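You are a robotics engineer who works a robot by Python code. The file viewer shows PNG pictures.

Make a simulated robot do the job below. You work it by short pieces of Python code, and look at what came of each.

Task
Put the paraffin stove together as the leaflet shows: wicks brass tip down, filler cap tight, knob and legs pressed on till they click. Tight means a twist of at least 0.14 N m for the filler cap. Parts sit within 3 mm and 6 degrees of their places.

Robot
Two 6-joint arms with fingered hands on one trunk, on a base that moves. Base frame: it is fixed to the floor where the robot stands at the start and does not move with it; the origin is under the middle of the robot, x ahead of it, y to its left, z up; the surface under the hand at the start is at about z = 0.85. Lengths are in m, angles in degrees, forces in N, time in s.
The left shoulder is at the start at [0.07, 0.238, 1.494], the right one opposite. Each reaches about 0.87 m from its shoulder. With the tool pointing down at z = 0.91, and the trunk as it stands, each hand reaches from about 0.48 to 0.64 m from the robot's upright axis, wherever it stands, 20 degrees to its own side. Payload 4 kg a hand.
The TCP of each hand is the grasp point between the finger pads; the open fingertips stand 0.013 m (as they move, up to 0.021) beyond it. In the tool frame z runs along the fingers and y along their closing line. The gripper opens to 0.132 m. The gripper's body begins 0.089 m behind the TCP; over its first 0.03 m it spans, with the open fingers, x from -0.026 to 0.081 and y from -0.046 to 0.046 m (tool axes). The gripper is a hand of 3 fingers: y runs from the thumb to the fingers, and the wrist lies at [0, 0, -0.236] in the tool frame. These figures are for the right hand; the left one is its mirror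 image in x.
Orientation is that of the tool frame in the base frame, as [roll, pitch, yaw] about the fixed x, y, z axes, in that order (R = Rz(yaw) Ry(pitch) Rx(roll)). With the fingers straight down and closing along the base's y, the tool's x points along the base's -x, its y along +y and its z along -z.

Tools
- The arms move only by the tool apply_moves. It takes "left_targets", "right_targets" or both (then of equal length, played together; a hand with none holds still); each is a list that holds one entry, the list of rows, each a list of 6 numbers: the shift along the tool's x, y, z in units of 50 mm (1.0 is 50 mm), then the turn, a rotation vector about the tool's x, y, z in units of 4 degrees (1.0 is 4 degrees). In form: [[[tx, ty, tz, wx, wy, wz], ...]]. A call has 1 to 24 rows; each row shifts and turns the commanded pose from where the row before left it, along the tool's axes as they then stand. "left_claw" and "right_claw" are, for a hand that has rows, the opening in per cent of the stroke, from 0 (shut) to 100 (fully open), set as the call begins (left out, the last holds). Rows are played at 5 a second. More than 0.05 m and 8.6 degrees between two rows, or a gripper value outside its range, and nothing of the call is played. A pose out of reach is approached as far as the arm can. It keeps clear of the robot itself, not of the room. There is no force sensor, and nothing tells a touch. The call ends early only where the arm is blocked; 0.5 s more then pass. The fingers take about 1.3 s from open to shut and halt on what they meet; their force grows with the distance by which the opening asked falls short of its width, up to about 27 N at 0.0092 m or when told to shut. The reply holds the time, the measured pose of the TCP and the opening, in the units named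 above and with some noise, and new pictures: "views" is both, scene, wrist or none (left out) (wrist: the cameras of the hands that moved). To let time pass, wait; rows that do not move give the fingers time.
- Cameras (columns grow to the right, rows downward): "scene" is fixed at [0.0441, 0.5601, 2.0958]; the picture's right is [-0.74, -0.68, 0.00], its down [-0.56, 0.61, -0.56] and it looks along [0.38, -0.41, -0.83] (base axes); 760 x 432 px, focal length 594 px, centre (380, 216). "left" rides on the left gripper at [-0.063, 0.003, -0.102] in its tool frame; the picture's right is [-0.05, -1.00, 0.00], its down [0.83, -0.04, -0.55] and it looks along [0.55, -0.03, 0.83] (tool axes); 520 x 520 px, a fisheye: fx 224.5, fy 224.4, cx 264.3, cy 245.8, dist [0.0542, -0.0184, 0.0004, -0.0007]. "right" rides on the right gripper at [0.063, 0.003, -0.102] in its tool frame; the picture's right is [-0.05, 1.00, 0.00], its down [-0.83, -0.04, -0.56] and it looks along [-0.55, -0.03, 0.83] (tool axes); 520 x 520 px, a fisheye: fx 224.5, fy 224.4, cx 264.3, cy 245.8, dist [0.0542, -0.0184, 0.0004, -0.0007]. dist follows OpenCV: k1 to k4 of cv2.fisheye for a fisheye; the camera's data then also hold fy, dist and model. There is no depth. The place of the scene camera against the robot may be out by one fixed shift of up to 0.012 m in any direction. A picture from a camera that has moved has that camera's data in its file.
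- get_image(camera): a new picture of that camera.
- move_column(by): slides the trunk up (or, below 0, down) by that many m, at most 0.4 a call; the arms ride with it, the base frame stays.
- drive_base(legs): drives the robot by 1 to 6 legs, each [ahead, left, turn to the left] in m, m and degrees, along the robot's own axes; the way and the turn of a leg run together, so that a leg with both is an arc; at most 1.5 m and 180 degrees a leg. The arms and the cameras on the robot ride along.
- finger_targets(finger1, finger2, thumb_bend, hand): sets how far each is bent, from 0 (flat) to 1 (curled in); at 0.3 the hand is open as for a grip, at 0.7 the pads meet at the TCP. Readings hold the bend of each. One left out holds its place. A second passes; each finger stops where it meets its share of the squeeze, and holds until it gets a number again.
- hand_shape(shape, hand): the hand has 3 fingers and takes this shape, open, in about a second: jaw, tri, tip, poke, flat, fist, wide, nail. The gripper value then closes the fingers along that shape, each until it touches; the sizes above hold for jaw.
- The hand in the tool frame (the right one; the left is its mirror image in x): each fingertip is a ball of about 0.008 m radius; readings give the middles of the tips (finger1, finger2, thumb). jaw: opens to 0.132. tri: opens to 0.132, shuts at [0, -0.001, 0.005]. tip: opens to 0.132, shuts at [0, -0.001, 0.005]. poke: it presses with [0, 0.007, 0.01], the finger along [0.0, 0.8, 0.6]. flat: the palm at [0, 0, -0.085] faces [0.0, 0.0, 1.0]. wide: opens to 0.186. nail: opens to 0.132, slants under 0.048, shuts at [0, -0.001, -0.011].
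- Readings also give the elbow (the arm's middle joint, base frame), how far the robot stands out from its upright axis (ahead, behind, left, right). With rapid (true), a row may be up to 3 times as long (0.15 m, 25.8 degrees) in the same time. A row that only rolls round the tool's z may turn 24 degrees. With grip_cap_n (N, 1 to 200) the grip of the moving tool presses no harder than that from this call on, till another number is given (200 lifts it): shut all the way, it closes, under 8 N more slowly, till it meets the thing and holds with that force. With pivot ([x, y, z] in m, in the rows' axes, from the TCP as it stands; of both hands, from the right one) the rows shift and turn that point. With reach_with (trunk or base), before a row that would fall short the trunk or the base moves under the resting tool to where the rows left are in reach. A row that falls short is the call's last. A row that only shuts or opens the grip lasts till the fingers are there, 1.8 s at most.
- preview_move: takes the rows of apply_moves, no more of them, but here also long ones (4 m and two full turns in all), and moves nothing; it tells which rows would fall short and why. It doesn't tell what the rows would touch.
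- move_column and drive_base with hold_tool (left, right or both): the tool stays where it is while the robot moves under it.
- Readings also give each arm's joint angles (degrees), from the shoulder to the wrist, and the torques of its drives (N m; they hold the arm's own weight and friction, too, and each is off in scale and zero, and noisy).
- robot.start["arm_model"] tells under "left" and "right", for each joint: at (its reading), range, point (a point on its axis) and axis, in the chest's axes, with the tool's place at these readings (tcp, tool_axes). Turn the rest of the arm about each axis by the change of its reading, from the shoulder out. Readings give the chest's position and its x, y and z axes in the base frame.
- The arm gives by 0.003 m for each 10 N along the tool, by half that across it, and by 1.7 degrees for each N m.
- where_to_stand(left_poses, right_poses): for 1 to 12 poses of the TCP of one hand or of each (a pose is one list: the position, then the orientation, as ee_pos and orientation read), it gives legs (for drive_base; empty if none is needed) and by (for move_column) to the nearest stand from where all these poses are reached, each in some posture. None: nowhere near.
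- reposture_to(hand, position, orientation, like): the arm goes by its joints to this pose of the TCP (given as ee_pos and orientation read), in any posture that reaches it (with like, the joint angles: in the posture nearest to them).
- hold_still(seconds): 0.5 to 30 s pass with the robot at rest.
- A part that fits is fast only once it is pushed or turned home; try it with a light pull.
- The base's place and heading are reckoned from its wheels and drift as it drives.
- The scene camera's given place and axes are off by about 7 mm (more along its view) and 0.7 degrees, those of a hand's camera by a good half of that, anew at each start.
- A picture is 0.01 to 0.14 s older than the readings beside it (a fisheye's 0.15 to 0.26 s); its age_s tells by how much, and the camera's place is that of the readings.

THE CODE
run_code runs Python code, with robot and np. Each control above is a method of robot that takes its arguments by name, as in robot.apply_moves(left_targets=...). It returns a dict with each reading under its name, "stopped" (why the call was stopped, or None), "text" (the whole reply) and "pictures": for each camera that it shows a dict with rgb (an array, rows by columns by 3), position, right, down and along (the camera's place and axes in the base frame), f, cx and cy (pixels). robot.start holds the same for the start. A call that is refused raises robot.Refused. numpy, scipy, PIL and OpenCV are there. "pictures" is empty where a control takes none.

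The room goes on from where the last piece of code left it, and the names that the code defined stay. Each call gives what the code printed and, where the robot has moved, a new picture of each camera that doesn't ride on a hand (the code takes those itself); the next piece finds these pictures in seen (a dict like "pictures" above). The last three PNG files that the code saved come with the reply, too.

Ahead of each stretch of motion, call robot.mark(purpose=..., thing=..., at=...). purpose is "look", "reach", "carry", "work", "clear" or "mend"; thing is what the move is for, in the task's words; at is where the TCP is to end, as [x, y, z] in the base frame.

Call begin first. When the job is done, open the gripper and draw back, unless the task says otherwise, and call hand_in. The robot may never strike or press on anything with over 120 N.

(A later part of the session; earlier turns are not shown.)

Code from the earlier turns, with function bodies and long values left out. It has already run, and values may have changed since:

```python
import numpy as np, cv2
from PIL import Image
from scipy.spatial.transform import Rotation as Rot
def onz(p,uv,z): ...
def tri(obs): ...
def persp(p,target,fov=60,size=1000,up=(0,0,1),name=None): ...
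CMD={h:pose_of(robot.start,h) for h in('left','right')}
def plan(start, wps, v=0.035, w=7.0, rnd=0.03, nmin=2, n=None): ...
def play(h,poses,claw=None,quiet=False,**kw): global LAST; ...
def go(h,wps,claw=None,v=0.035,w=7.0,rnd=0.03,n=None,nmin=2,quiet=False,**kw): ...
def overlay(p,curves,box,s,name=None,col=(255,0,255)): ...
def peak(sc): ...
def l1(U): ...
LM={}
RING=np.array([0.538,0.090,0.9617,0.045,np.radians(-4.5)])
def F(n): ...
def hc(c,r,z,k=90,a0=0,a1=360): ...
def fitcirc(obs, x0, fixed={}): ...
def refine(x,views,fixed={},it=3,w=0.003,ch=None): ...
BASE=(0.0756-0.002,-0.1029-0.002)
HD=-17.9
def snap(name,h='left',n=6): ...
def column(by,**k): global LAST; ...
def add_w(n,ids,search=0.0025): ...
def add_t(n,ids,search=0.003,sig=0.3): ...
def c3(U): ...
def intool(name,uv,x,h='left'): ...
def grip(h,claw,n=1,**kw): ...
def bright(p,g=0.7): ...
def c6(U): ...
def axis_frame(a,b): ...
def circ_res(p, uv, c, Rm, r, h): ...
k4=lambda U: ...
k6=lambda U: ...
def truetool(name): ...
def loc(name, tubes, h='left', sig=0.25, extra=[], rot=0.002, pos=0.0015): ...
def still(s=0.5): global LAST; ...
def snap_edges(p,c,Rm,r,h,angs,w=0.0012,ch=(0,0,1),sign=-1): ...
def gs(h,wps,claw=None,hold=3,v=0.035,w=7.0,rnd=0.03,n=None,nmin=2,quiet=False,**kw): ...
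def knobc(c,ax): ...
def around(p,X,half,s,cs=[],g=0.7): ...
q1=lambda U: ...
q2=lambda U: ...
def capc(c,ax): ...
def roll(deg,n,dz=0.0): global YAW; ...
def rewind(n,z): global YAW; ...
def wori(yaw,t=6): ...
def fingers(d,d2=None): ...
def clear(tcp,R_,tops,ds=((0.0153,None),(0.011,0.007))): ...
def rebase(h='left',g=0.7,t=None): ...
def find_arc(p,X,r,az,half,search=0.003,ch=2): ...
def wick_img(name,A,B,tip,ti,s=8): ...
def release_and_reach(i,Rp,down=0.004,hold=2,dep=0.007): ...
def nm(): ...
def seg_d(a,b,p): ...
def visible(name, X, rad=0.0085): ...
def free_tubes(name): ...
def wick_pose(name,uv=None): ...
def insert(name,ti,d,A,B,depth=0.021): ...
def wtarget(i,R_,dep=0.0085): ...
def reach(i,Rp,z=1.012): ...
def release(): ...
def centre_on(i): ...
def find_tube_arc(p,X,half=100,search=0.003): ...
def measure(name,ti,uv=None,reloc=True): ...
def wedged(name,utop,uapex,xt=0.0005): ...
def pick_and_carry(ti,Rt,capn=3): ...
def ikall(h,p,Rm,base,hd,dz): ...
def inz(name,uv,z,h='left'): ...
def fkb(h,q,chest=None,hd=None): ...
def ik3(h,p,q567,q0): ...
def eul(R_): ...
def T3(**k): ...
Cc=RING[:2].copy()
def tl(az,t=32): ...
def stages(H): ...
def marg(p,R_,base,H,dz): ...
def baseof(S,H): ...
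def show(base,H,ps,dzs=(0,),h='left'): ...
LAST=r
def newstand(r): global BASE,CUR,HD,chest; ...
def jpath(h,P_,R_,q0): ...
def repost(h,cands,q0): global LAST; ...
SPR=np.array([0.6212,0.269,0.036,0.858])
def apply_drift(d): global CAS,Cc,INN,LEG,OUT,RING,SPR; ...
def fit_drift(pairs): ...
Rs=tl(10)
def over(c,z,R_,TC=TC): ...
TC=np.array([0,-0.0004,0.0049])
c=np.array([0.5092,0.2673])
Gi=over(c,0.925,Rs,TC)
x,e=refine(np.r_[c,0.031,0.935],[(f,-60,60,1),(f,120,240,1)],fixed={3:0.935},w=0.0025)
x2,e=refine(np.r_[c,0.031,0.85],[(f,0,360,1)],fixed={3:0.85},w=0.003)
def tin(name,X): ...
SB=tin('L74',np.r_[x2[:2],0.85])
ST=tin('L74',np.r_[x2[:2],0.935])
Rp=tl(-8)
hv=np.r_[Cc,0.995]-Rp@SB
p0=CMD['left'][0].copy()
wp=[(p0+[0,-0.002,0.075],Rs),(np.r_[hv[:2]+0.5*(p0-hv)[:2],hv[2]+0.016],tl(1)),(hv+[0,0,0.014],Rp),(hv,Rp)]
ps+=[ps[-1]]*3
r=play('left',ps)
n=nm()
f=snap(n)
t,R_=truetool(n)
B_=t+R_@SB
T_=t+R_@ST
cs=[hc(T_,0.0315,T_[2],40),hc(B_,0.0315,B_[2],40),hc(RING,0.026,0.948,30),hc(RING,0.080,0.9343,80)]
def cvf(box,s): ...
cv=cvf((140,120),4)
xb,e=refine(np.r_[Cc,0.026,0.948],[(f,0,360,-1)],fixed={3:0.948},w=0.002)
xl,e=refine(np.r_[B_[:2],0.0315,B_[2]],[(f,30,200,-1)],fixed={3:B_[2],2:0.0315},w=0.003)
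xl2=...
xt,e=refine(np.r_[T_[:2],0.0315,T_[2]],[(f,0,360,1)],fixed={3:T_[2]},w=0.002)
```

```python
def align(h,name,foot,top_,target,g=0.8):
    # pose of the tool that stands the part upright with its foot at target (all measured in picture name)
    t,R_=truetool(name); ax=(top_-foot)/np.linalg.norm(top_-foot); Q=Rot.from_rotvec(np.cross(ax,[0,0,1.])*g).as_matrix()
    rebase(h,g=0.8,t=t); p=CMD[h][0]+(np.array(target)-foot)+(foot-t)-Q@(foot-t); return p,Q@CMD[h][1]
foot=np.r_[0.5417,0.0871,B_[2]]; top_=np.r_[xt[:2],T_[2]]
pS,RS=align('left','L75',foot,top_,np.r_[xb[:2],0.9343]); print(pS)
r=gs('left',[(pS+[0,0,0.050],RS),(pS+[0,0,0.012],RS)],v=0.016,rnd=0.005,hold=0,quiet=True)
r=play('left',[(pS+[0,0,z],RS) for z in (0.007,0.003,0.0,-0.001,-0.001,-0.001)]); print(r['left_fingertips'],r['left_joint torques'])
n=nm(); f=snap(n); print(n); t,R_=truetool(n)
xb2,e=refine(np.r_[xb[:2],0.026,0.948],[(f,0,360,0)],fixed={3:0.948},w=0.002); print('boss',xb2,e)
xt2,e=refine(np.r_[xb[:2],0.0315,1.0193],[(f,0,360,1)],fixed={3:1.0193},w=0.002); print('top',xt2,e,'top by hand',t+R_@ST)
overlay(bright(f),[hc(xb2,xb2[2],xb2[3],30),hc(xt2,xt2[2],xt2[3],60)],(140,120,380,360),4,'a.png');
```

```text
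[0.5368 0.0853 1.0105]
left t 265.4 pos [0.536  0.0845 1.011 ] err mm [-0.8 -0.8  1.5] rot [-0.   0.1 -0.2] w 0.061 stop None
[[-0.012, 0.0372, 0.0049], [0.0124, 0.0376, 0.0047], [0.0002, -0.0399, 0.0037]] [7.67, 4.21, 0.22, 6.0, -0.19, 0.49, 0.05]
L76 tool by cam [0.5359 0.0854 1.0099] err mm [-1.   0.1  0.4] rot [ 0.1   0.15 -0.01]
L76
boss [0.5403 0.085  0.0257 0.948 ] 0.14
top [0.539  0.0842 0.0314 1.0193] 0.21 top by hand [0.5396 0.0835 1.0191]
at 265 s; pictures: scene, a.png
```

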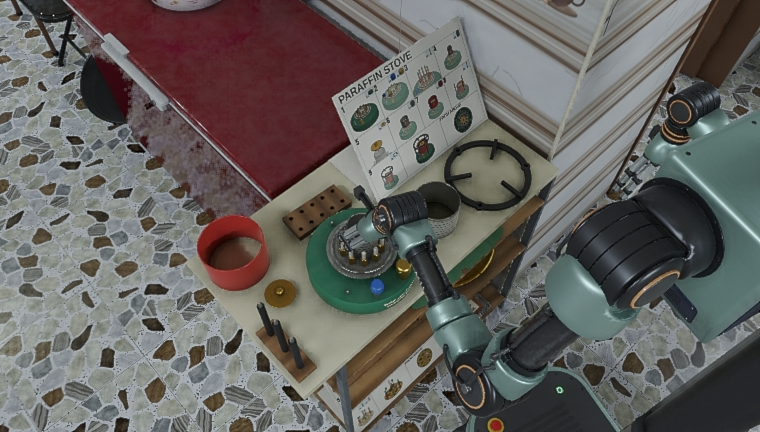

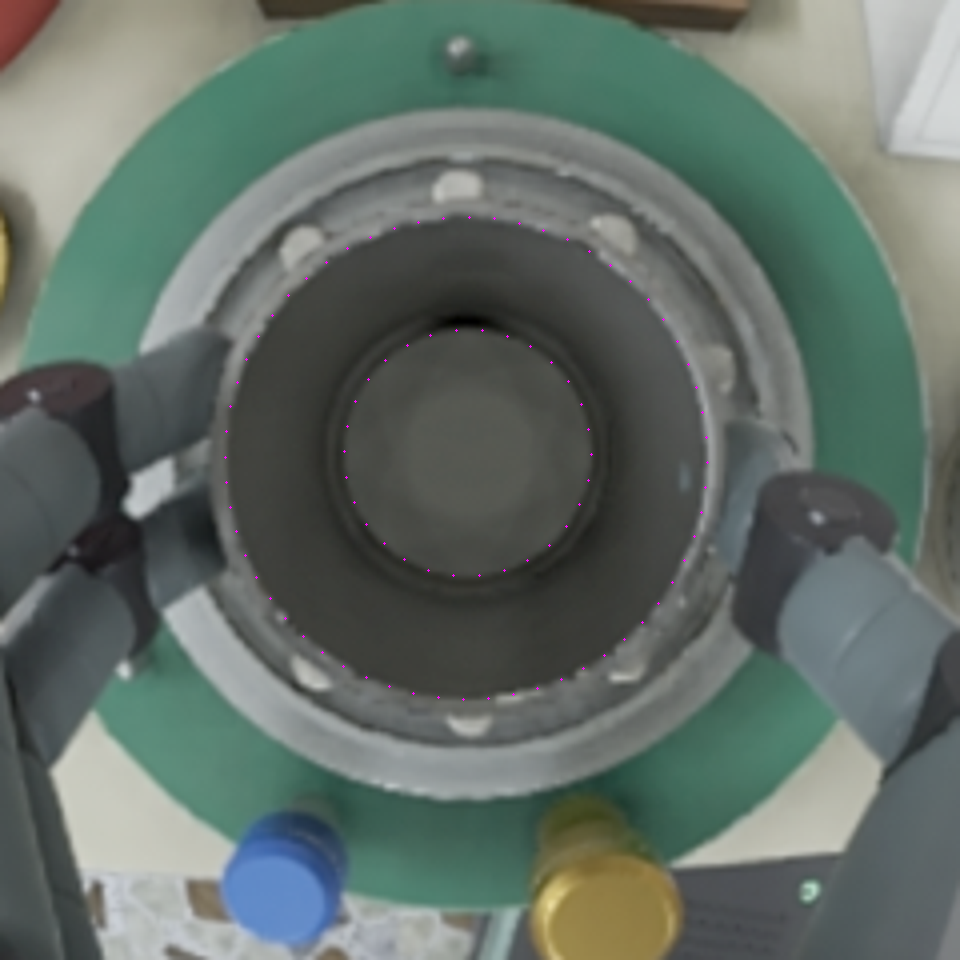

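```python
robot.mark(purpose='clear',thing='inner sleeve',at=(CMD['left'][0]+[0,0,0.05]).tolist())
r=play('left',[(CMD['left'][0]+[0,0,0.0008],CMD['left'][1])]*2,claw=58); print(r['left_fingertips'])
n=nm(); f=snap(n); print(n); t,R_=truetool(n)
xb2,e=refine(np.r_[xb[:2],0.026,0.948],[(f,0,360,0)],fixed={3:0.948},w=0.002); print('boss',xb2,e)
xt2,e=refine(np.r_[xb[:2],0.0315,1.0193],[(f,0,360,1)],fixed={3:1.0193},w=0.002); print('top',xt2,e)
overlay(bright(f),[hc(xb2,xb2[2],xb2[3],30),hc(xt2,xt2[2],xt2[3],60)],(140,120,380,360),4,'a.png');
# drift against three views of this stand
pairs=[]
for k in ('L75','L76',n):
    g=F(k); x,e=refine(np.r_[xb[:2],0.026,0.948],[(g,0,360,0)],fixed={3:0.948},w=0.002); pairs.append((RING,x))
g=F('L75'); cv=cvf((140,120),4)
pairs+=[(LM['studA'],onz(g,cv((478,139)),0.915)),(LM['studB'],onz(g,cv((205,633)),0.915))]
for i,u_ in zip((4,2,0),((344,40),(510,42),(673,52))): pairs.append((LM['W%d'%i],onz(g,cv(u_),0.870)))
d=fit_drift(pairs); apply_drift(d); print(Cc,SPR)
for tt in (8,12): show(BASE,HD,[([*SPR[:2],0.873],tl(10,tt)),([*Cc,1.062],tl(-5,tt)),([*Cc,1.038],tl(-5,tt))],(-0.05,-0.07,-0.09))
```

```text
left t 266.8 pos [0.536  0.0845 1.0115] err mm [-0.8 -0.8  1.2] rot [-0.   0.1 -0.2] w 0.076 stop None
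[[-0.0124, 0.0463, 0.0048], [0.012, 0.0452, 0.0051], [0.0003, -0.0472, 0.0041]]
L77 tool by cam [0.5358 0.0854 1.0103] err mm [-1.   0.1 -0. ] rot [ 0.1   0.12 -0.01]
L77
boss [0.5401 0.085  0.0257 0.948 ] 0.15
top [0.5395 0.0841 0.0312 1.0193] 0.2
drift mm [-0.  -2.3] deg -0.13 res [ 0.2  0.1  0.5 -0.7  0.6 -0.7  0.6  0.7 -0.6  1.  -0.2  0.1 -0.1  0.1 -0.9 -0.5]
[0.5407 0.0842] [0.6245 0.2682 0.036  0.858 ]
[0.625 0.268 0.873] [ 0.14  0.02 -0.99]  | dz -0.05 m    3 [ 39  29  23  24 -60  91] | dz -0.07 m   15 [ 34  31  35  25 -67  94] | dz -0.09 m   22 [ 32  32  42  26 -72  96]
[0.541 0.084 1.062] [ 0.14 -0.01 -0.99]  | dz -0.05 m    5 [  20   21   98   20 -110  107] | dz -0.07 m    2 [  21   22  100   21 -113  107] | dz -0.09 m   -3 [  23   23  101   23 -115  108]
[0.541 0.084 1.038] [ 0.14 -0.01 -0.99]  | dz -0.05 m    9 [  18   20   96   19 -106  106] | dz -0.07 m    6 [  20   21   98   20 -109  107] | dz -0.09 m    3 [  21   22   99   21 -112  107]
[0.625 0.268 0.873] [ 0.2   0.04 -0.98]  | dz -0.05 m   16 [ 31  30  36  26 -61  95] | dz -0.07 m   24 [ 28  31  44  26 -66  97] | dz -0.09 m   30 [ 26  33  50  27 -70  99]
[0.541 0.084 1.062] [ 0.21 -0.02 -0.98]  | dz -0.05 m    8 [  17   22  102   20 -107  108] | dz -0.07 m    5 [  19   23  103   21 -110  109] | dz -0.09 m    2 [  20   23  105   22 -113  109]
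[0.541 0.084 1.038] [ 0.21 -0.02 -0.98]  | dz -0.05 m   12 [  15   21  100   18 -103  107] | dz -0.07 m    9 [  17   22  101   19 -106  108] | dz -0.09 m    6 [  18   22  103   21 -109  108]
at 267 s; pictures: scene, a.png
```

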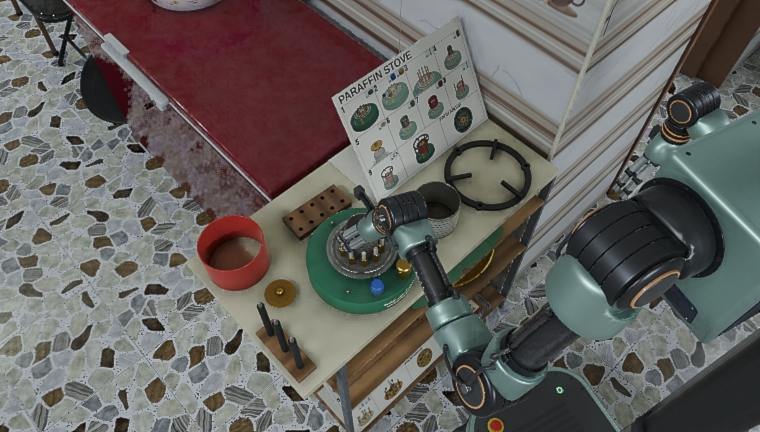

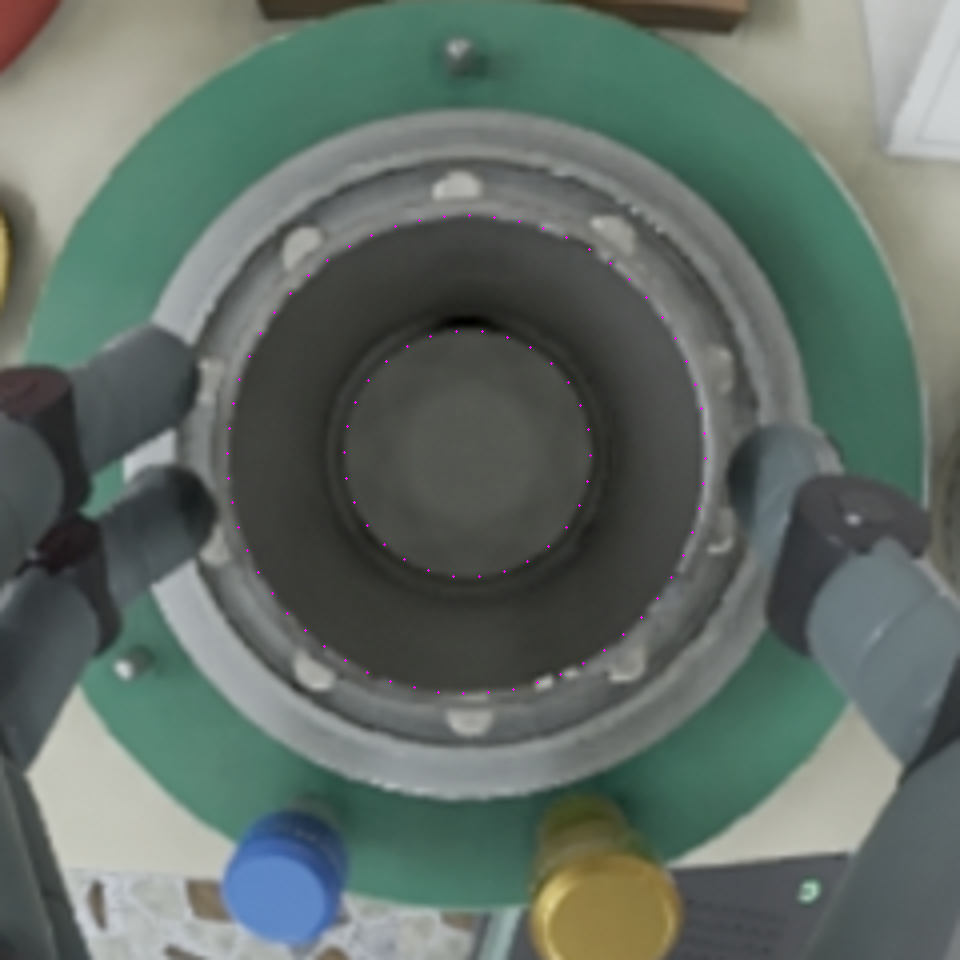

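```python
p0=CMD['left'][0].copy(); R0_=CMD['left'][1]
go('left',[(p0+[0,0.002,0.038],R0_)],n=2,quiet=True)
Rk=tl(10,10); KP=np.array([0,-0.0035,0.0047])
Gk=np.r_[SPR[:2],0.8685]-Rk@KP; print(Gk)
robot.mark(purpose='reach',thing='flame spreader',at=Gk.tolist())
r=go('left',[(np.array([0.578,0.18,1.05]),tl(3,20)),(Gk+[0,0,0.085],Rk)],claw=19,v=0.034,rnd=0.05)
r=column(-0.055)
n=nm(); f=snap(n); print(n); t,R_=truetool(n)
xs,e=refine(SPR.copy(),[(f,-80,80,0)],fixed={3:0.858},w=0.003,ch=(1,0,-1)); print(xs,e)
overlay(bright(f),[hc(SPR,0.036,0.858,40),hc(SPR,0.0062,0.875,12)]+[t+R_@np.array(a) for a in r['left_fingertips']],(160,100,360,300),5,'a.png');
```

```text
[0.6231 0.2715 0.8731]
left t 270.0 pos [0.6222 0.2706 0.9625] err mm [-0.9 -0.9  4.4] rot [-0.3 -0.1 -0.4] w 0.0248 stop None
chest 1.4944 -> 1.4409 [-0.885, 0.055]
left t 271.2 pos [0.6229 0.2717 0.9066] err mm [-0.2  0.2  3.5] rot [-0.2 -0.  -0.3] w 0.0248 stop None
L78 tool by cam [0.622  0.2719 0.9073] err mm [-1.1  0.4  4.2] rot [-0.2 -0.  -0.2]
L78
[0.6201 0.2692 0.0368 0.858 ] 0.1
at 271 s; pictures: scene, a.png
```

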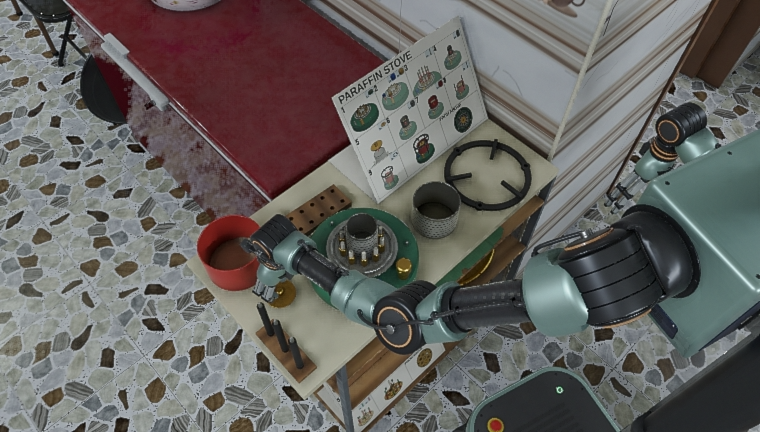

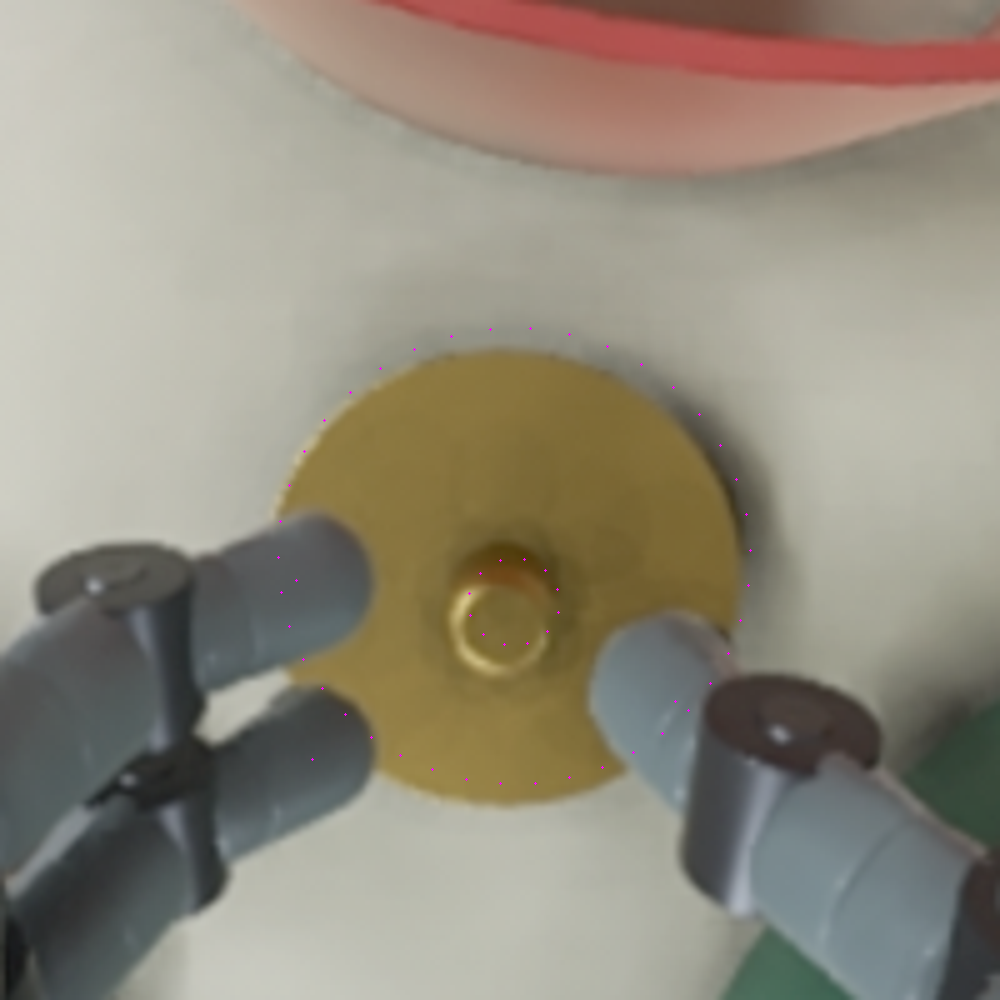

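```python
x,e=refine(np.array([0.622,0.2685,0.036,0.860]),[(F('L78'),-80,80,0),(F('L78'),150,200,0),(F('L73'),-100,100,0),(F('L74'),130,200,0)],w=0.003,ch=(1,0,-1)); print(x,e)
for z in (0.858,0.860,0.862):
    for k,a0,a1 in (('L78',-80,80),('L73',-100,100)):
        print(z,k,refine(np.r_[0.622,0.2685,0.036,z],[(F(k),a0,a1,0)],fixed={3:z},w=0.003,ch=(1,0,-1)))
cv=cvf((160,100),5); cv3=cvf((60,80),3)
print(tri([(F('L78'),cv((500,625))),(F('L73'),cv3((662,149)))]))
print([onz(F('L78'),cv(u_),0.8765) for u_ in ((448,622),(552,628),(500,625))])
ims=[persp(bright(F(k)),[0.622,0.2685,0.862],fov,600) for k,fov in (('L73',22),('L69',18),('L40',18))]
Image.fromarray(np.hstack([overlay(q,[hc(x,x[2],x[3],60)],(0,0,600,600),1) for q in ims])).save('a.png')
```

```text
[0.6219 0.2696 0.0356 0.8626] 0.46
0.858 L78 (array([0.6202, 0.2692, 0.0368, 0.858 ]), 0.1)
0.858 L73 (array([0.6244, 0.2702, 0.0364, 0.858 ]), 0.16)
0.86 L78 (array([0.6208, 0.2693, 0.0364, 0.86  ]), 0.09)
0.86 L73 (array([0.6234, 0.2702, 0.0361, 0.86  ]), 0.16)
0.862 L78 (array([0.6214, 0.2694, 0.0359, 0.862 ]), 0.09)
0.862 L73 (array([0.6224, 0.2702, 0.0358, 0.862 ]), 0.15)
(array([0.6214, 0.2695, 0.8764]), [array([-0.3, -0. ]), array([0.2, 0. ])])
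[array([0.6203, 0.2764, 0.8765]), array([0.6225, 0.2623, 0.8765]), array([0.6214, 0.2693, 0.8765])]
at 271 s; pictures: a.png
```

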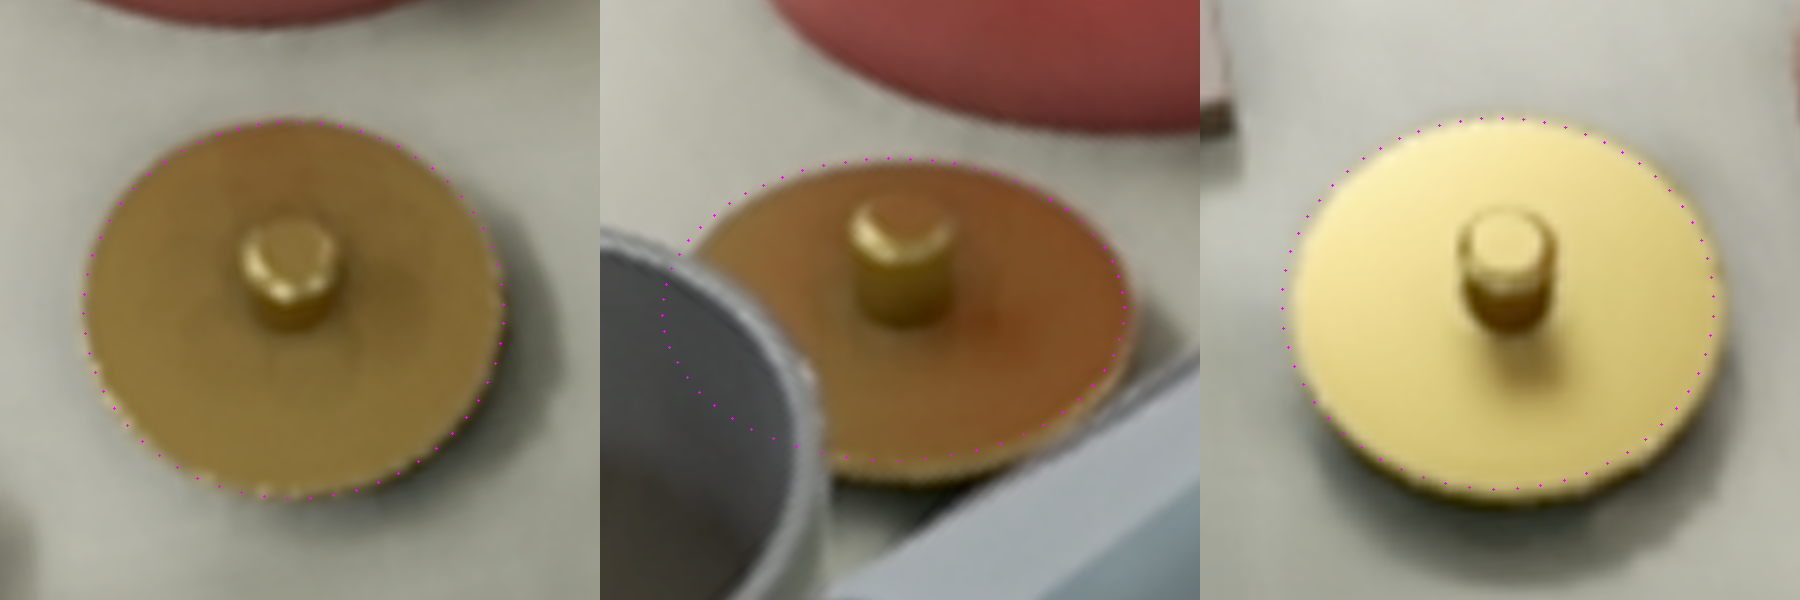

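```python
SPR=np.array([0.6214,0.2694,0.0359,0.862]); KP=np.array([0,-0.003,0.0047])
for tt in (2,4): show(BASE,HD,[(np.r_[SPR[:2],0.8705]-tl(10,tt)@KP,tl(10,tt)),([*Cc,1.058],tl(-5,tt)),([*Cc,1.036],tl(-5,tt))],(0,-0.08,-0.10,-0.12))
print(LAST['left_joint angles'],LAST['chest position'])
```

```text
[0.621 0.272 0.875] [ 0.03  0.01 -1.  ]  | dz 0.00 m  -29 [ 43  28  11  23 -52  88] | dz -0.08 m    0 [ 45  31  20  22 -69  89] | dz -0.10 m   12 [ 39  32  32  25 -76  92] | dz -0.12 m   20 [ 37  33  40  26 -81  94]
[0.541 0.084 1.058] [ 0.03 -0.   -1.  ]  | dz 0.00 m    9 [  21   18   87   18 -106  103] | dz -0.08 m  -11 [  24   22   95   24 -115  107] | dz -0.10 m  -20 [  24   25   98   28 -115  109] | dz -0.12 m  -28 [  24   28  100   33 -115  111]
[0.541 0.084 1.036] [ 0.03 -0.   -1.  ]  | dz 0.00 m   12 [  20   18   84   17 -103  103] | dz -0.08 m    0 [  25   20   92   20 -115  105] | dz -0.10 m  -10 [  24   22   95   24 -115  107] | dz -0.12 m  -19 [  24   25   98   28 -115  109]
[0.621 0.272 0.875] [ 0.07  0.01 -1.  ]  | dz 0.00 m  -25 [ 42  28  11  23 -50  87] | dz -0.08 m   10 [ 39  31  30  25 -71  92] | dz -0.10 m   19 [ 35  32  39  26 -76  94] | dz -0.12 m   25 [ 34  34  45  27 -80  96]
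[0.541 0.084 1.058] [ 0.07 -0.01 -1.  ]  | dz 0.00 m   10 [  20   19   89   18 -105  104] | dz -0.08 m   -6 [  24   22   97   23 -115  107] | dz -0.10 m  -15 [  24   25   99   27 -115  109] | dz -0.12 m  -23 [  24   27  102   31 -115  111]
[0.541 0.084 1.036] [ 0.07 -0.01 -1.  ]  | dz 0.00 m   14 [  19   18   86   17 -101  103] | dz -0.08 m    1 [  23   21   95   20 -114  106] | dz -0.10 m   -5 [  24   22   97   22 -115  107] | dz -0.12 m  -14 [  24   24   99   26 -115  109]
[26.8, 33.8, 0.0, 48.3, 28.9, -70.9, 98.0] [-0.0696, -0.0777, 1.4409]
at 271 s; pictures: none, as the robot has not moved
```

```python
Rk=tl(10,3); Gk=np.r_[SPR[:2],0.8708]-Rk@KP; print(Gk)
rebase(g=1.0,t=truetool('L78')[0])
r=go('left',[(Gk+[0,0,0.032],Rk)],n=2)
r=column(-0.03)
n=nm(); f=snap(n); print(n); t,R_=truetool(n)
xs,e=refine(SPR.copy(),[(f,-45,65,0),(f,165,205,0)],fixed={2:0.0359},w=0.003,ch=(1,0,-1)); print(xs,e,'in tool',np.round(tin(n,np.r_[xs[:2],xs[3]+0.0088])*1000,1))
overlay(bright(f),[hc(xs,0.0359,xs[3],40),hc(xs,0.007,xs[3]+0.013,12)]+[t+R_@np.array(a) for a in r['left_fingertips']],(160,130,360,330),5,'a.png');
```

```text
[0.6206 0.2723 0.8755]
left t 272.1 pos [0.6205 0.2709 0.9059] err mm [-0.1 -1.4 -1.6] rot [-0.2  0.1 -0. ] w 0.0248 stop None
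chest 1.4391 -> 1.4111 [-0.855, 0.085]
left t 273.1 pos [0.6218 0.2712 0.8767] err mm [ 1.2 -1.1 -0.8] rot [ 0.  -0.1 -0. ] w 0.0251 stop None
L79 tool by cam [0.6211 0.2709 0.8759] err mm [ 0.4 -1.4 -1.5] rot [ 0.06  0.11 -0.04]
L79
[0.6224 0.2686 0.0359 0.8601] 0.1 in tool [-0.5 -2.6  7. ]
at 273 s; pictures: scene, a.png
```

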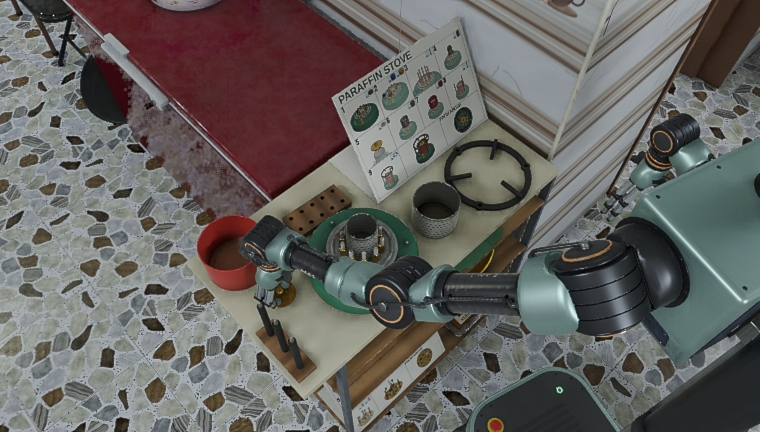

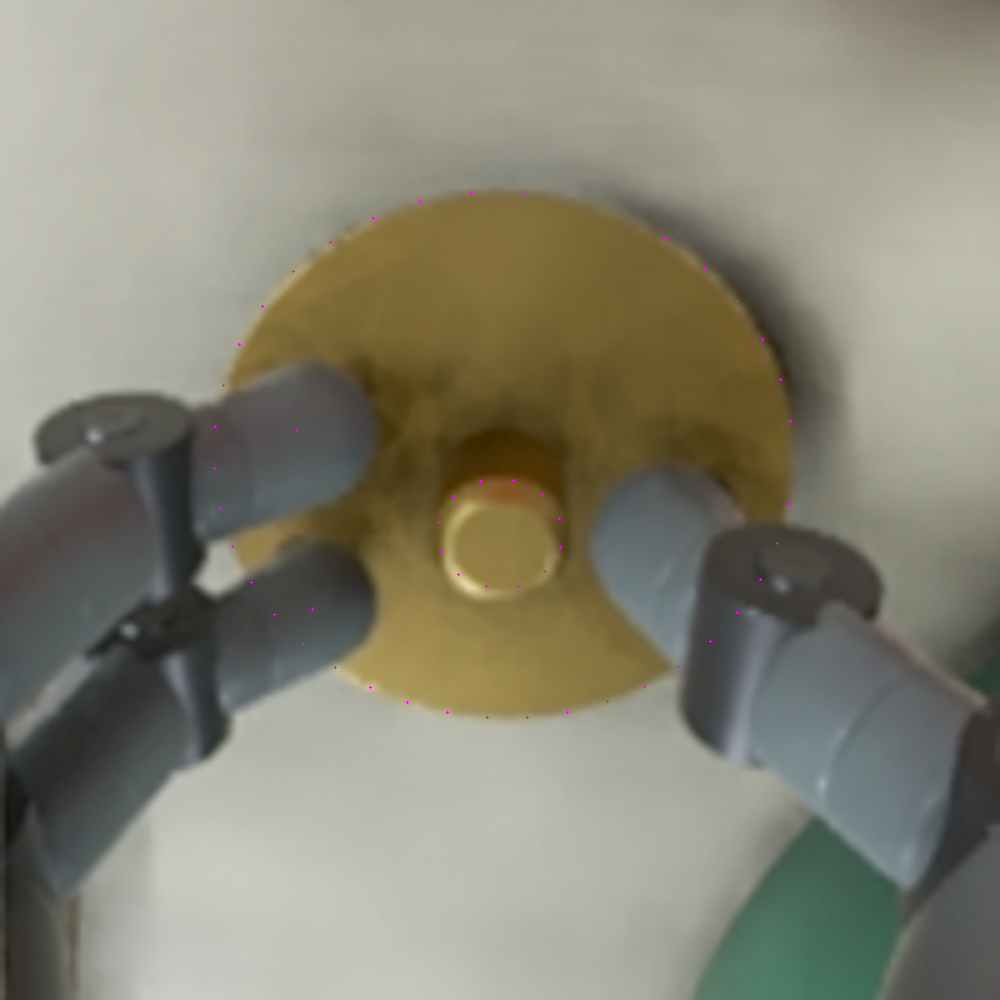

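```python
play('left',[(CMD['left'][0]+[0.0003,0,-0.0013],Rk)],quiet=True)
r=grip('left',0,grip_cap_n=6); print(r['left_fingertips'])
n=nm(); f=snap(n); print(n); t,R_=truetool(n)
xs,e=refine(np.r_[xs],[(f,-45,65,0),(f,165,205,0)],fixed={2:0.0359},w=0.003,ch=(1,0,-1)); DC=tin(n,np.r_[xs[:2],xs[3]]); print(xs,e,'in tool',np.round(DC*1000,1))
im1=overlay(bright(f),[hc(xs,0.0359,xs[3],40)],(180,150,340,300),5); n0=n
robot.mark(purpose='carry',thing='flame spreader',at=[*Cc,1.037])
r=column(0.085); print(r['left_fingertips'])
n=nm(); f=snap(n); print(n); t,R_=truetool(n); X=t+R_@DC
xs2,e=refine(np.r_[X[:2],0.0359,X[2]],[(f,-45,65,0),(f,165,205,0)],fixed={2:0.0359},w=0.003,ch=(1,0,-1)); print(xs2,e,'in tool',np.round(tin(n,np.r_[xs2[:2],xs2[3]])*1000,1))
Image.fromarray(np.hstack([im1,overlay(bright(f),[hc(X,0.0359,X[2],40)],(180,150,340,300),5)])).save('a.png')
```

```text
left t 274.5 pos [0.6223 0.2711 0.8761] err mm [ 1.4 -1.2 -0.1] rot [ 0.  -0.  -0.1] w 0.0147 stop None
[[-0.013, 0.0136, 0.005], [0.0118, 0.0141, 0.0051], [0.0, -0.0184, 0.0037]]
L80 tool by cam [0.6208 0.2716 0.8757] err mm [-0.2 -0.7 -0.5] rot [-0.08  0.11  0.03]
L80
[0.6216 0.271  0.0359 0.8603] 0.08 in tool [ 0.  -0.7 15.4]
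chest 1.411 -> 1.4937 [-0.94, 0.0]
left t 276.1 pos [0.6216 0.2708 0.9586] err mm [ 0.7 -1.5 -2.6] rot [-0.1 -0.  -0. ] w 0.0 stop None
[[-0.0119, 0.0035, 0.0043], [0.0124, 0.0042, 0.0053], [-0.0003, -0.0082, 0.0042]]
L81 tool by cam [0.621  0.2696 0.9586] err mm [ 0.1 -2.7 -2.6] rot [-0.12  0.14  0.06]
L81
[0.6217 0.269  0.0359 0.9427] 1.11 in tool [ 0.2 -0.7 16. ]
at 276 s; pictures: scene, a.png
```

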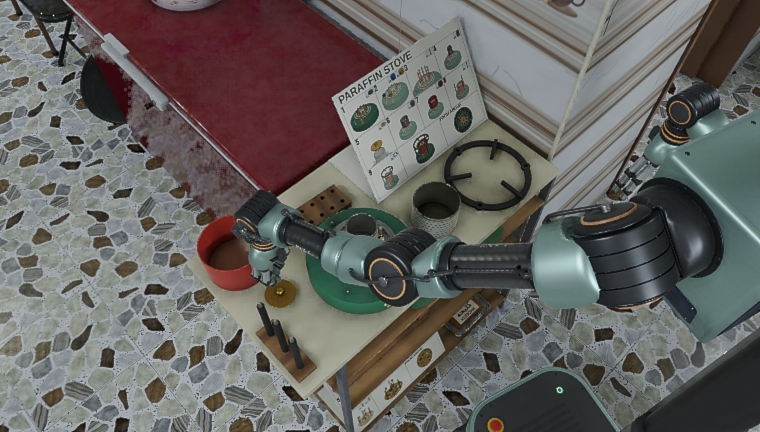

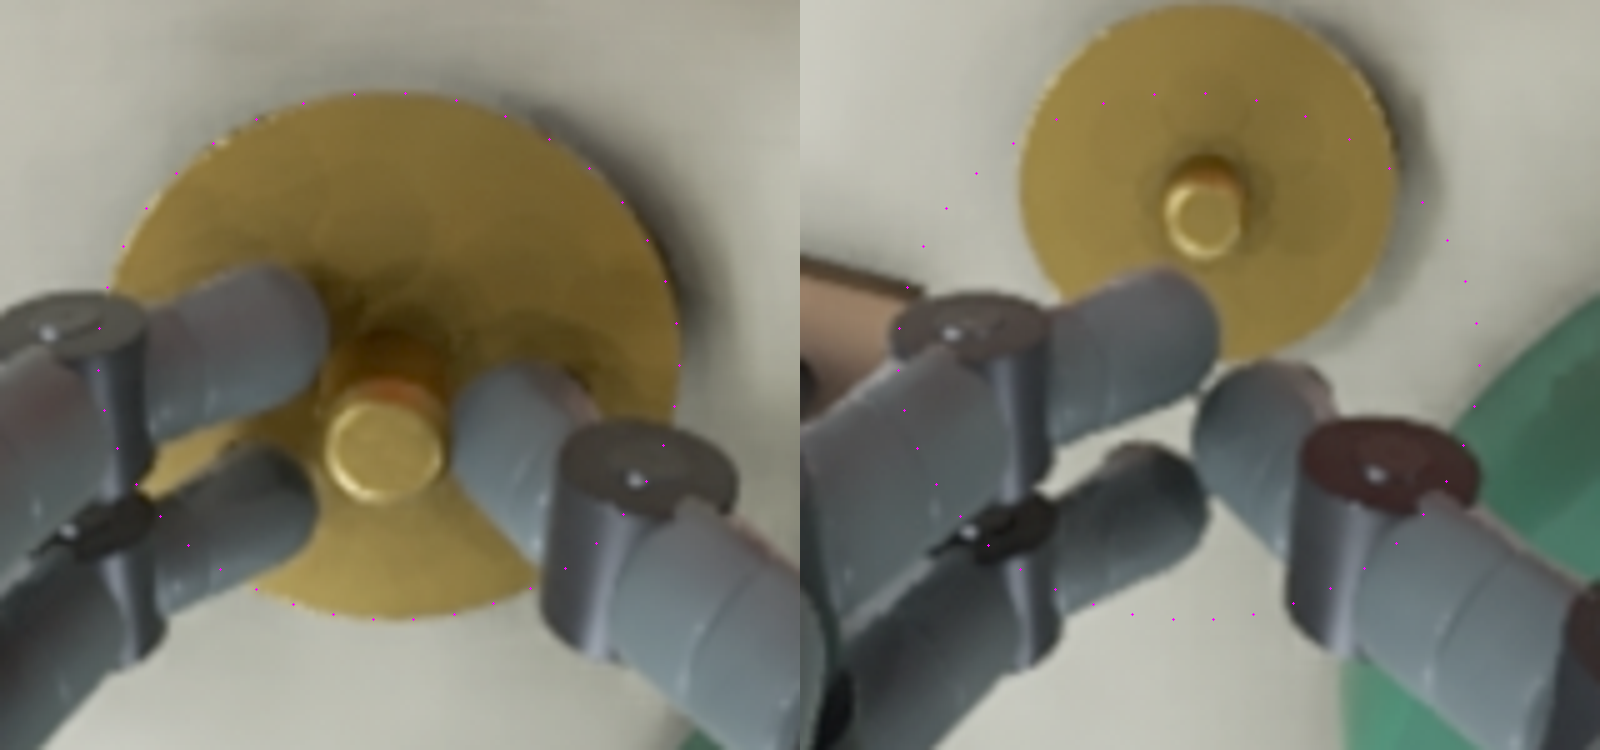

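```python
f=F('L81'); xs3,e=refine(np.array([0.6216,0.270,0.0359,0.8605]),[(f,-100,90,0)],fixed={3:0.8605},w=0.003,ch=(1,0,-1)); print(xs3,e)
robot.mark(purpose='mend',thing='flame spreader',at=Gk.tolist())
KP=np.array([0,-0.002,0.0047]); Gk=np.r_[xs3[:2],0.8700]-Rk@KP
rebase(g=1.0,t=truetool('L81')[0])
r=play('left',[(np.r_[Gk[:2],CMD['left'][0][2]],Rk)],claw=16)
r=column(-0.08)
n=nm(); f=snap(n); print(n); t,R_=truetool(n)
xs,e=refine(np.r_[xs3[:3],0.8605],[(f,-45,65,0),(f,165,205,0)],fixed={2:0.0359},w=0.003,ch=(1,0,-1)); print(xs,e,'in tool',np.round(tin(n,np.r_[xs[:2],xs[3]])*1000,1),r['left_fingertips'])
overlay(bright(f),[hc(xs,0.0359,xs[3],40)],(180,150,340,300),5,'a.png');
```

```text
[0.6226 0.2681 0.0359 0.8605] 0.15
left t 276.8 pos [0.6202 0.2715 0.9584] err mm [-1.8  1.5 -0.2] rot [ 0.  0. -0.] w 0.0158 stop None
chest 1.4937 -> 1.4164 [-0.86, 0.08]
left t 278.4 pos [0.6218 0.2705 0.88  ] err mm [-0.2  0.5  1.4] rot [ 0.  0. -0.] w 0.0198 stop None
L82 tool by cam [0.6214 0.2709 0.88  ] err mm [-0.6  0.9  1.4] rot [0.04 0.1  0.05]
L82
[0.6207 0.2686 0.0359 0.86  ] 0.11 in tool [ 2.1 -2.2 19.9] [[-0.0119, 0.0181, 0.0053], [0.0119, 0.018, 0.0057], [0.0001, -0.018, 0.0043]]
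at 278 s; pictures: scene, a.png
```

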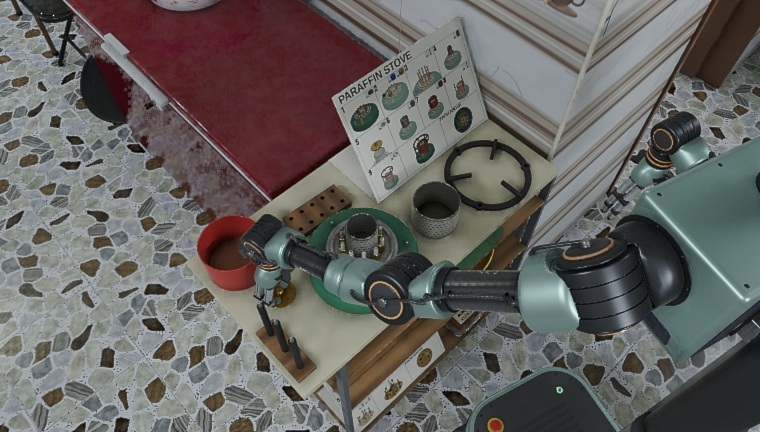

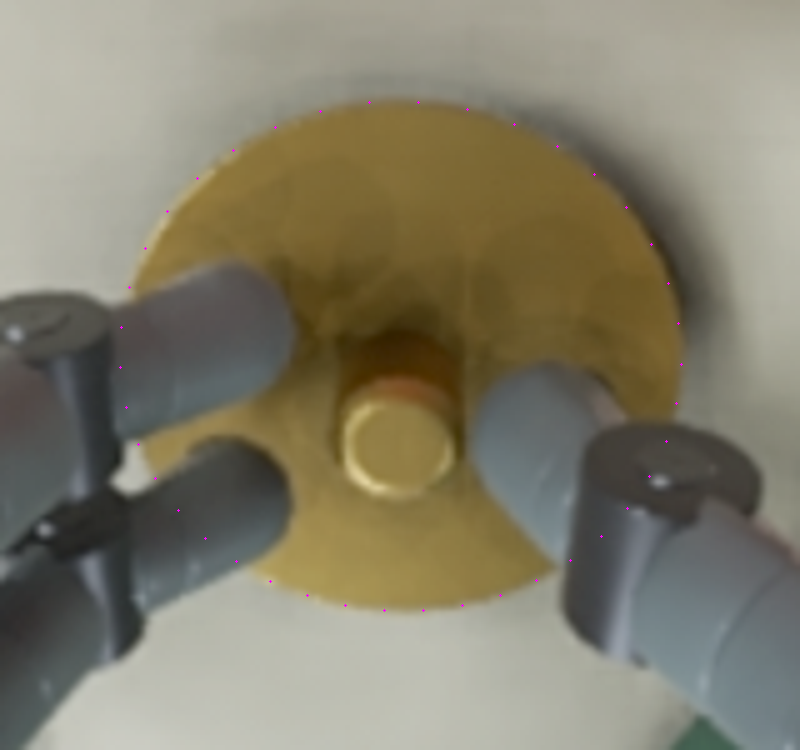

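```python
def shut(h,cap,maxn=4):
    gap=lambda r:(r[h+'_fingertips'][0][1]+r[h+'_fingertips'][1][1])/2-r[h+'_fingertips'][2][1]
    r=grip(h,0,n=2,quiet=True,grip_cap_n=cap); g=gap(r); print('gap',round(g,4),r['clock'])
    return r,g
play('left',[(CMD['left'][0]+Rk@[0.0016,0,0.0052],Rk)],quiet=True)
r,g=shut('left',6)
for k in range(3):
    if g<0.0255: break
    r=play('left',[CMD['left']]*2,quiet=True); g=(r['left_fingertips'][0][1]+r['left_fingertips'][1][1])/2-r['left_fingertips'][2][1]; print('gap',round(g,4),r['clock'])
print(r['left_fingertips'])
n=nm(); f=snap(n); print(n); t,R_=truetool(n)
xs,e=refine(np.r_[xs],[(f,-45,65,0),(f,165,205,0)],fixed={2:0.0359},w=0.003,ch=(1,0,-1)); DC=tin(n,np.r_[xs[:2],xs[3]]); print(xs,e,'in tool',np.round(DC*1000,1))
overlay(bright(f),[hc(xs,0.0359,xs[3],40)],(180,150,340,300),5,'a.png');
```

```text
gap 0.028 279.8
gap 0.0231 280.5
[[-0.012, 0.0066, 0.0053], [0.0126, 0.0077, 0.0052], [0.0009, -0.0159, 0.0035]]
L83 tool by cam [0.6211 0.2713 0.875 ] err mm [0.5 1.5 1.6] rot [ 0.06  0.02 -0.02]
L83
[0.6218 0.2693 0.0359 0.8592] 0.21 in tool [ 0.5 -2.1 15.7]
at 281 s; pictures: scene, a.png
```

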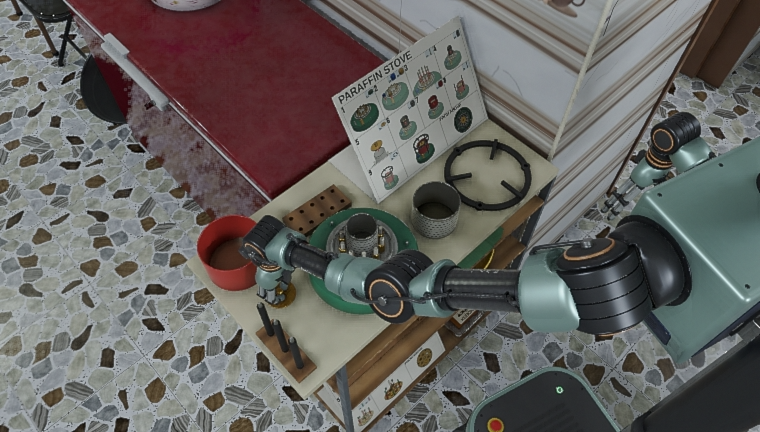

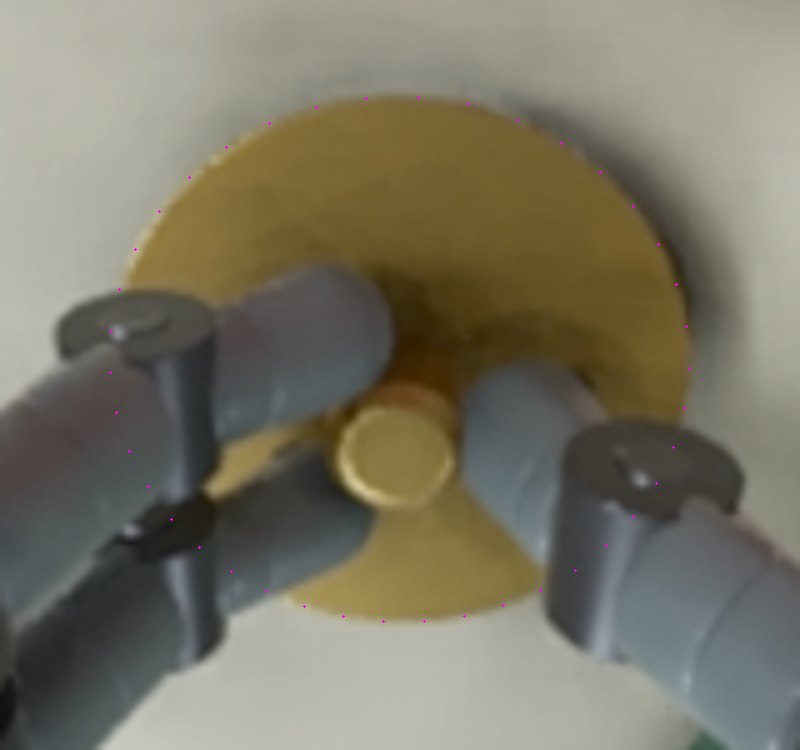

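```python
robot.mark(purpose='carry',thing='flame spreader',at=[*Cc,1.037])
p0=CMD['left'][0].copy()
r=play('left',[(p0+[0,0,z],Rk) for z in (0.0005,0.003,0.008,0.014)],quiet=True); print(r['left_fingertips'],r['left_width'])
assert r['left_fingertips'][0][1]-r['left_fingertips'][2][1]>0.018
r=column(0.08); print(r['left_fingertips'])
n=nm(); f=snap(n); print(n); t,R_=truetool(n); X=t+R_@DC
xs2,e=refine(np.r_[X[:2],0.0359,X[2]],[(f,-45,65,0),(f,165,205,0)],fixed={2:0.0359},w=0.003,ch=(1,0,-1)); print(xs2,e,'in tool',np.round(tin(n,np.r_[xs2[:2],xs2[3]])*1000,1))
overlay(bright(f),[hc(X,0.0359,X[2],40)],(180,150,340,300),5,'a.png');
```

```text
[[-0.0121, 0.0081, 0.006], [0.0126, 0.0077, 0.0052], [0.0009, -0.0159, 0.0035]] 0.007
chest 1.417 -> 1.4942 [-0.94, 0.0]
left t 283.2 pos [0.6198 0.2701 0.9677] err mm [-0.9  0.3  0.4] rot [-0.1  0.1 -0. ] w 0.007 stop None
[[-0.0121, 0.0081, 0.006], [0.0126, 0.0077, 0.0052], [0.0009, -0.0159, 0.0035]]
L84 tool by cam [0.6194 0.2704 0.9671] err mm [-1.3  0.6 -0.3] rot [-0.1   0.08 -0.04]
L84
[0.6199 0.2687 0.0359 0.9521] 0.27 in tool [ 0.6 -1.8 15. ]
at 283 s; pictures: scene, a.png
```

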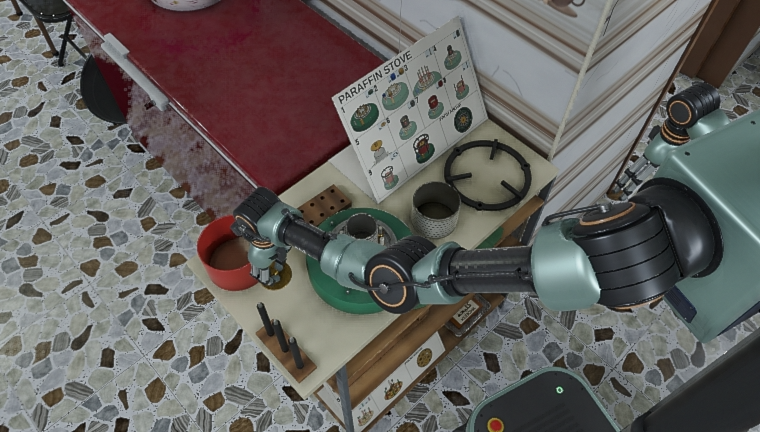

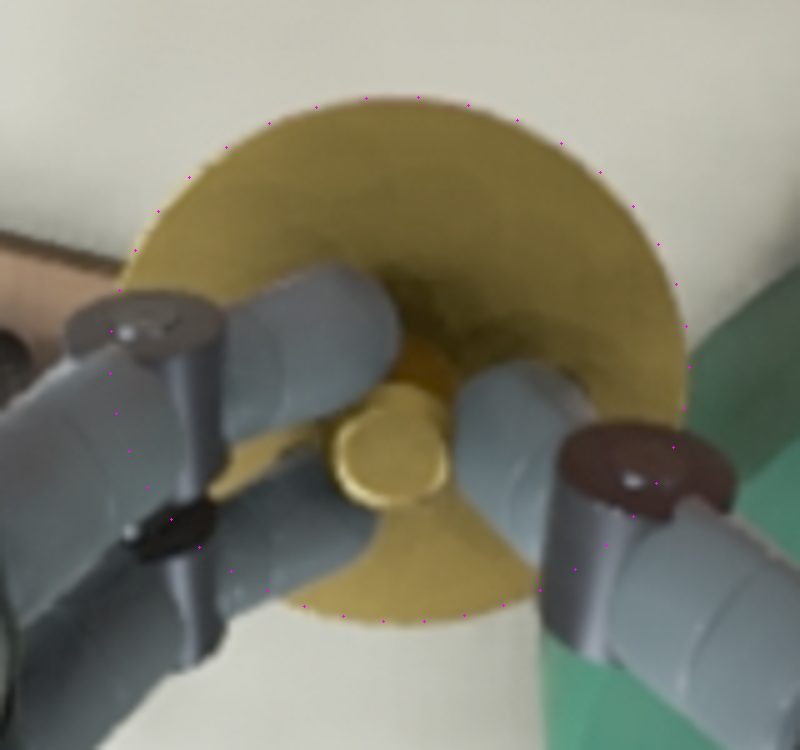

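```python
DC=np.array([0.0005,-0.0018,0.0152]); SL=np.array([0.5400,0.0838]); Rp=tl(-5,3)
hv=np.r_[SL,1.041]-Rp@DC; p0=CMD['left'][0].copy()
wp=[(np.array([0.60,0.215,1.048]),tl(6,3)),(hv+[0,0,0.003],Rp),(hv,Rp)]
r=gs('left',wp,v=0.026,rnd=0.04); print(r['left_fingertips'],r['left_joint angles'])
n=nm(); f=snap(n); print(n); t,R_=truetool(n); X=t+R_@DC
xs2,e=refine(np.r_[X[:2],0.0359,X[2]],[(f,-45,65,0),(f,165,205,0)],fixed={2:0.0359},w=0.002,ch=(1,0,-1)); print(xs2,e,'in tool',np.round(tin(n,np.r_[xs2[:2],xs2[3]])*1000,1))
overlay(bright(f),[hc(X,0.0359,X[2],40),hc(SL,0.034,1.0193,60),hc(RING,0.080,0.9343,80),LM['studA']],(140,50,380,300),4,'a.png');
```

```text
left t 286.3 pos [0.5375 0.0855 1.0578] err mm [-2.4 -0.1  1.6] rot [-0.2  0.3  0.1] w 0.0069 stop None
[[-0.0121, 0.0081, 0.006], [0.0126, 0.0077, 0.0052], [0.0009, -0.0159, 0.0035]] [19.3, 20.3, 0.0, 89.5, 19.7, -106.1, 104.6]
L85 tool by cam [0.5368 0.0856 1.0593] err mm [-3.1  0.   3.1] rot [-0.17  0.48  0.07]
L85
[0.5371 0.0836 0.0359 1.0453] 0.25 in tool [ 0.2 -1.9 14. ]
at 286 s; pictures: scene, a.png
```

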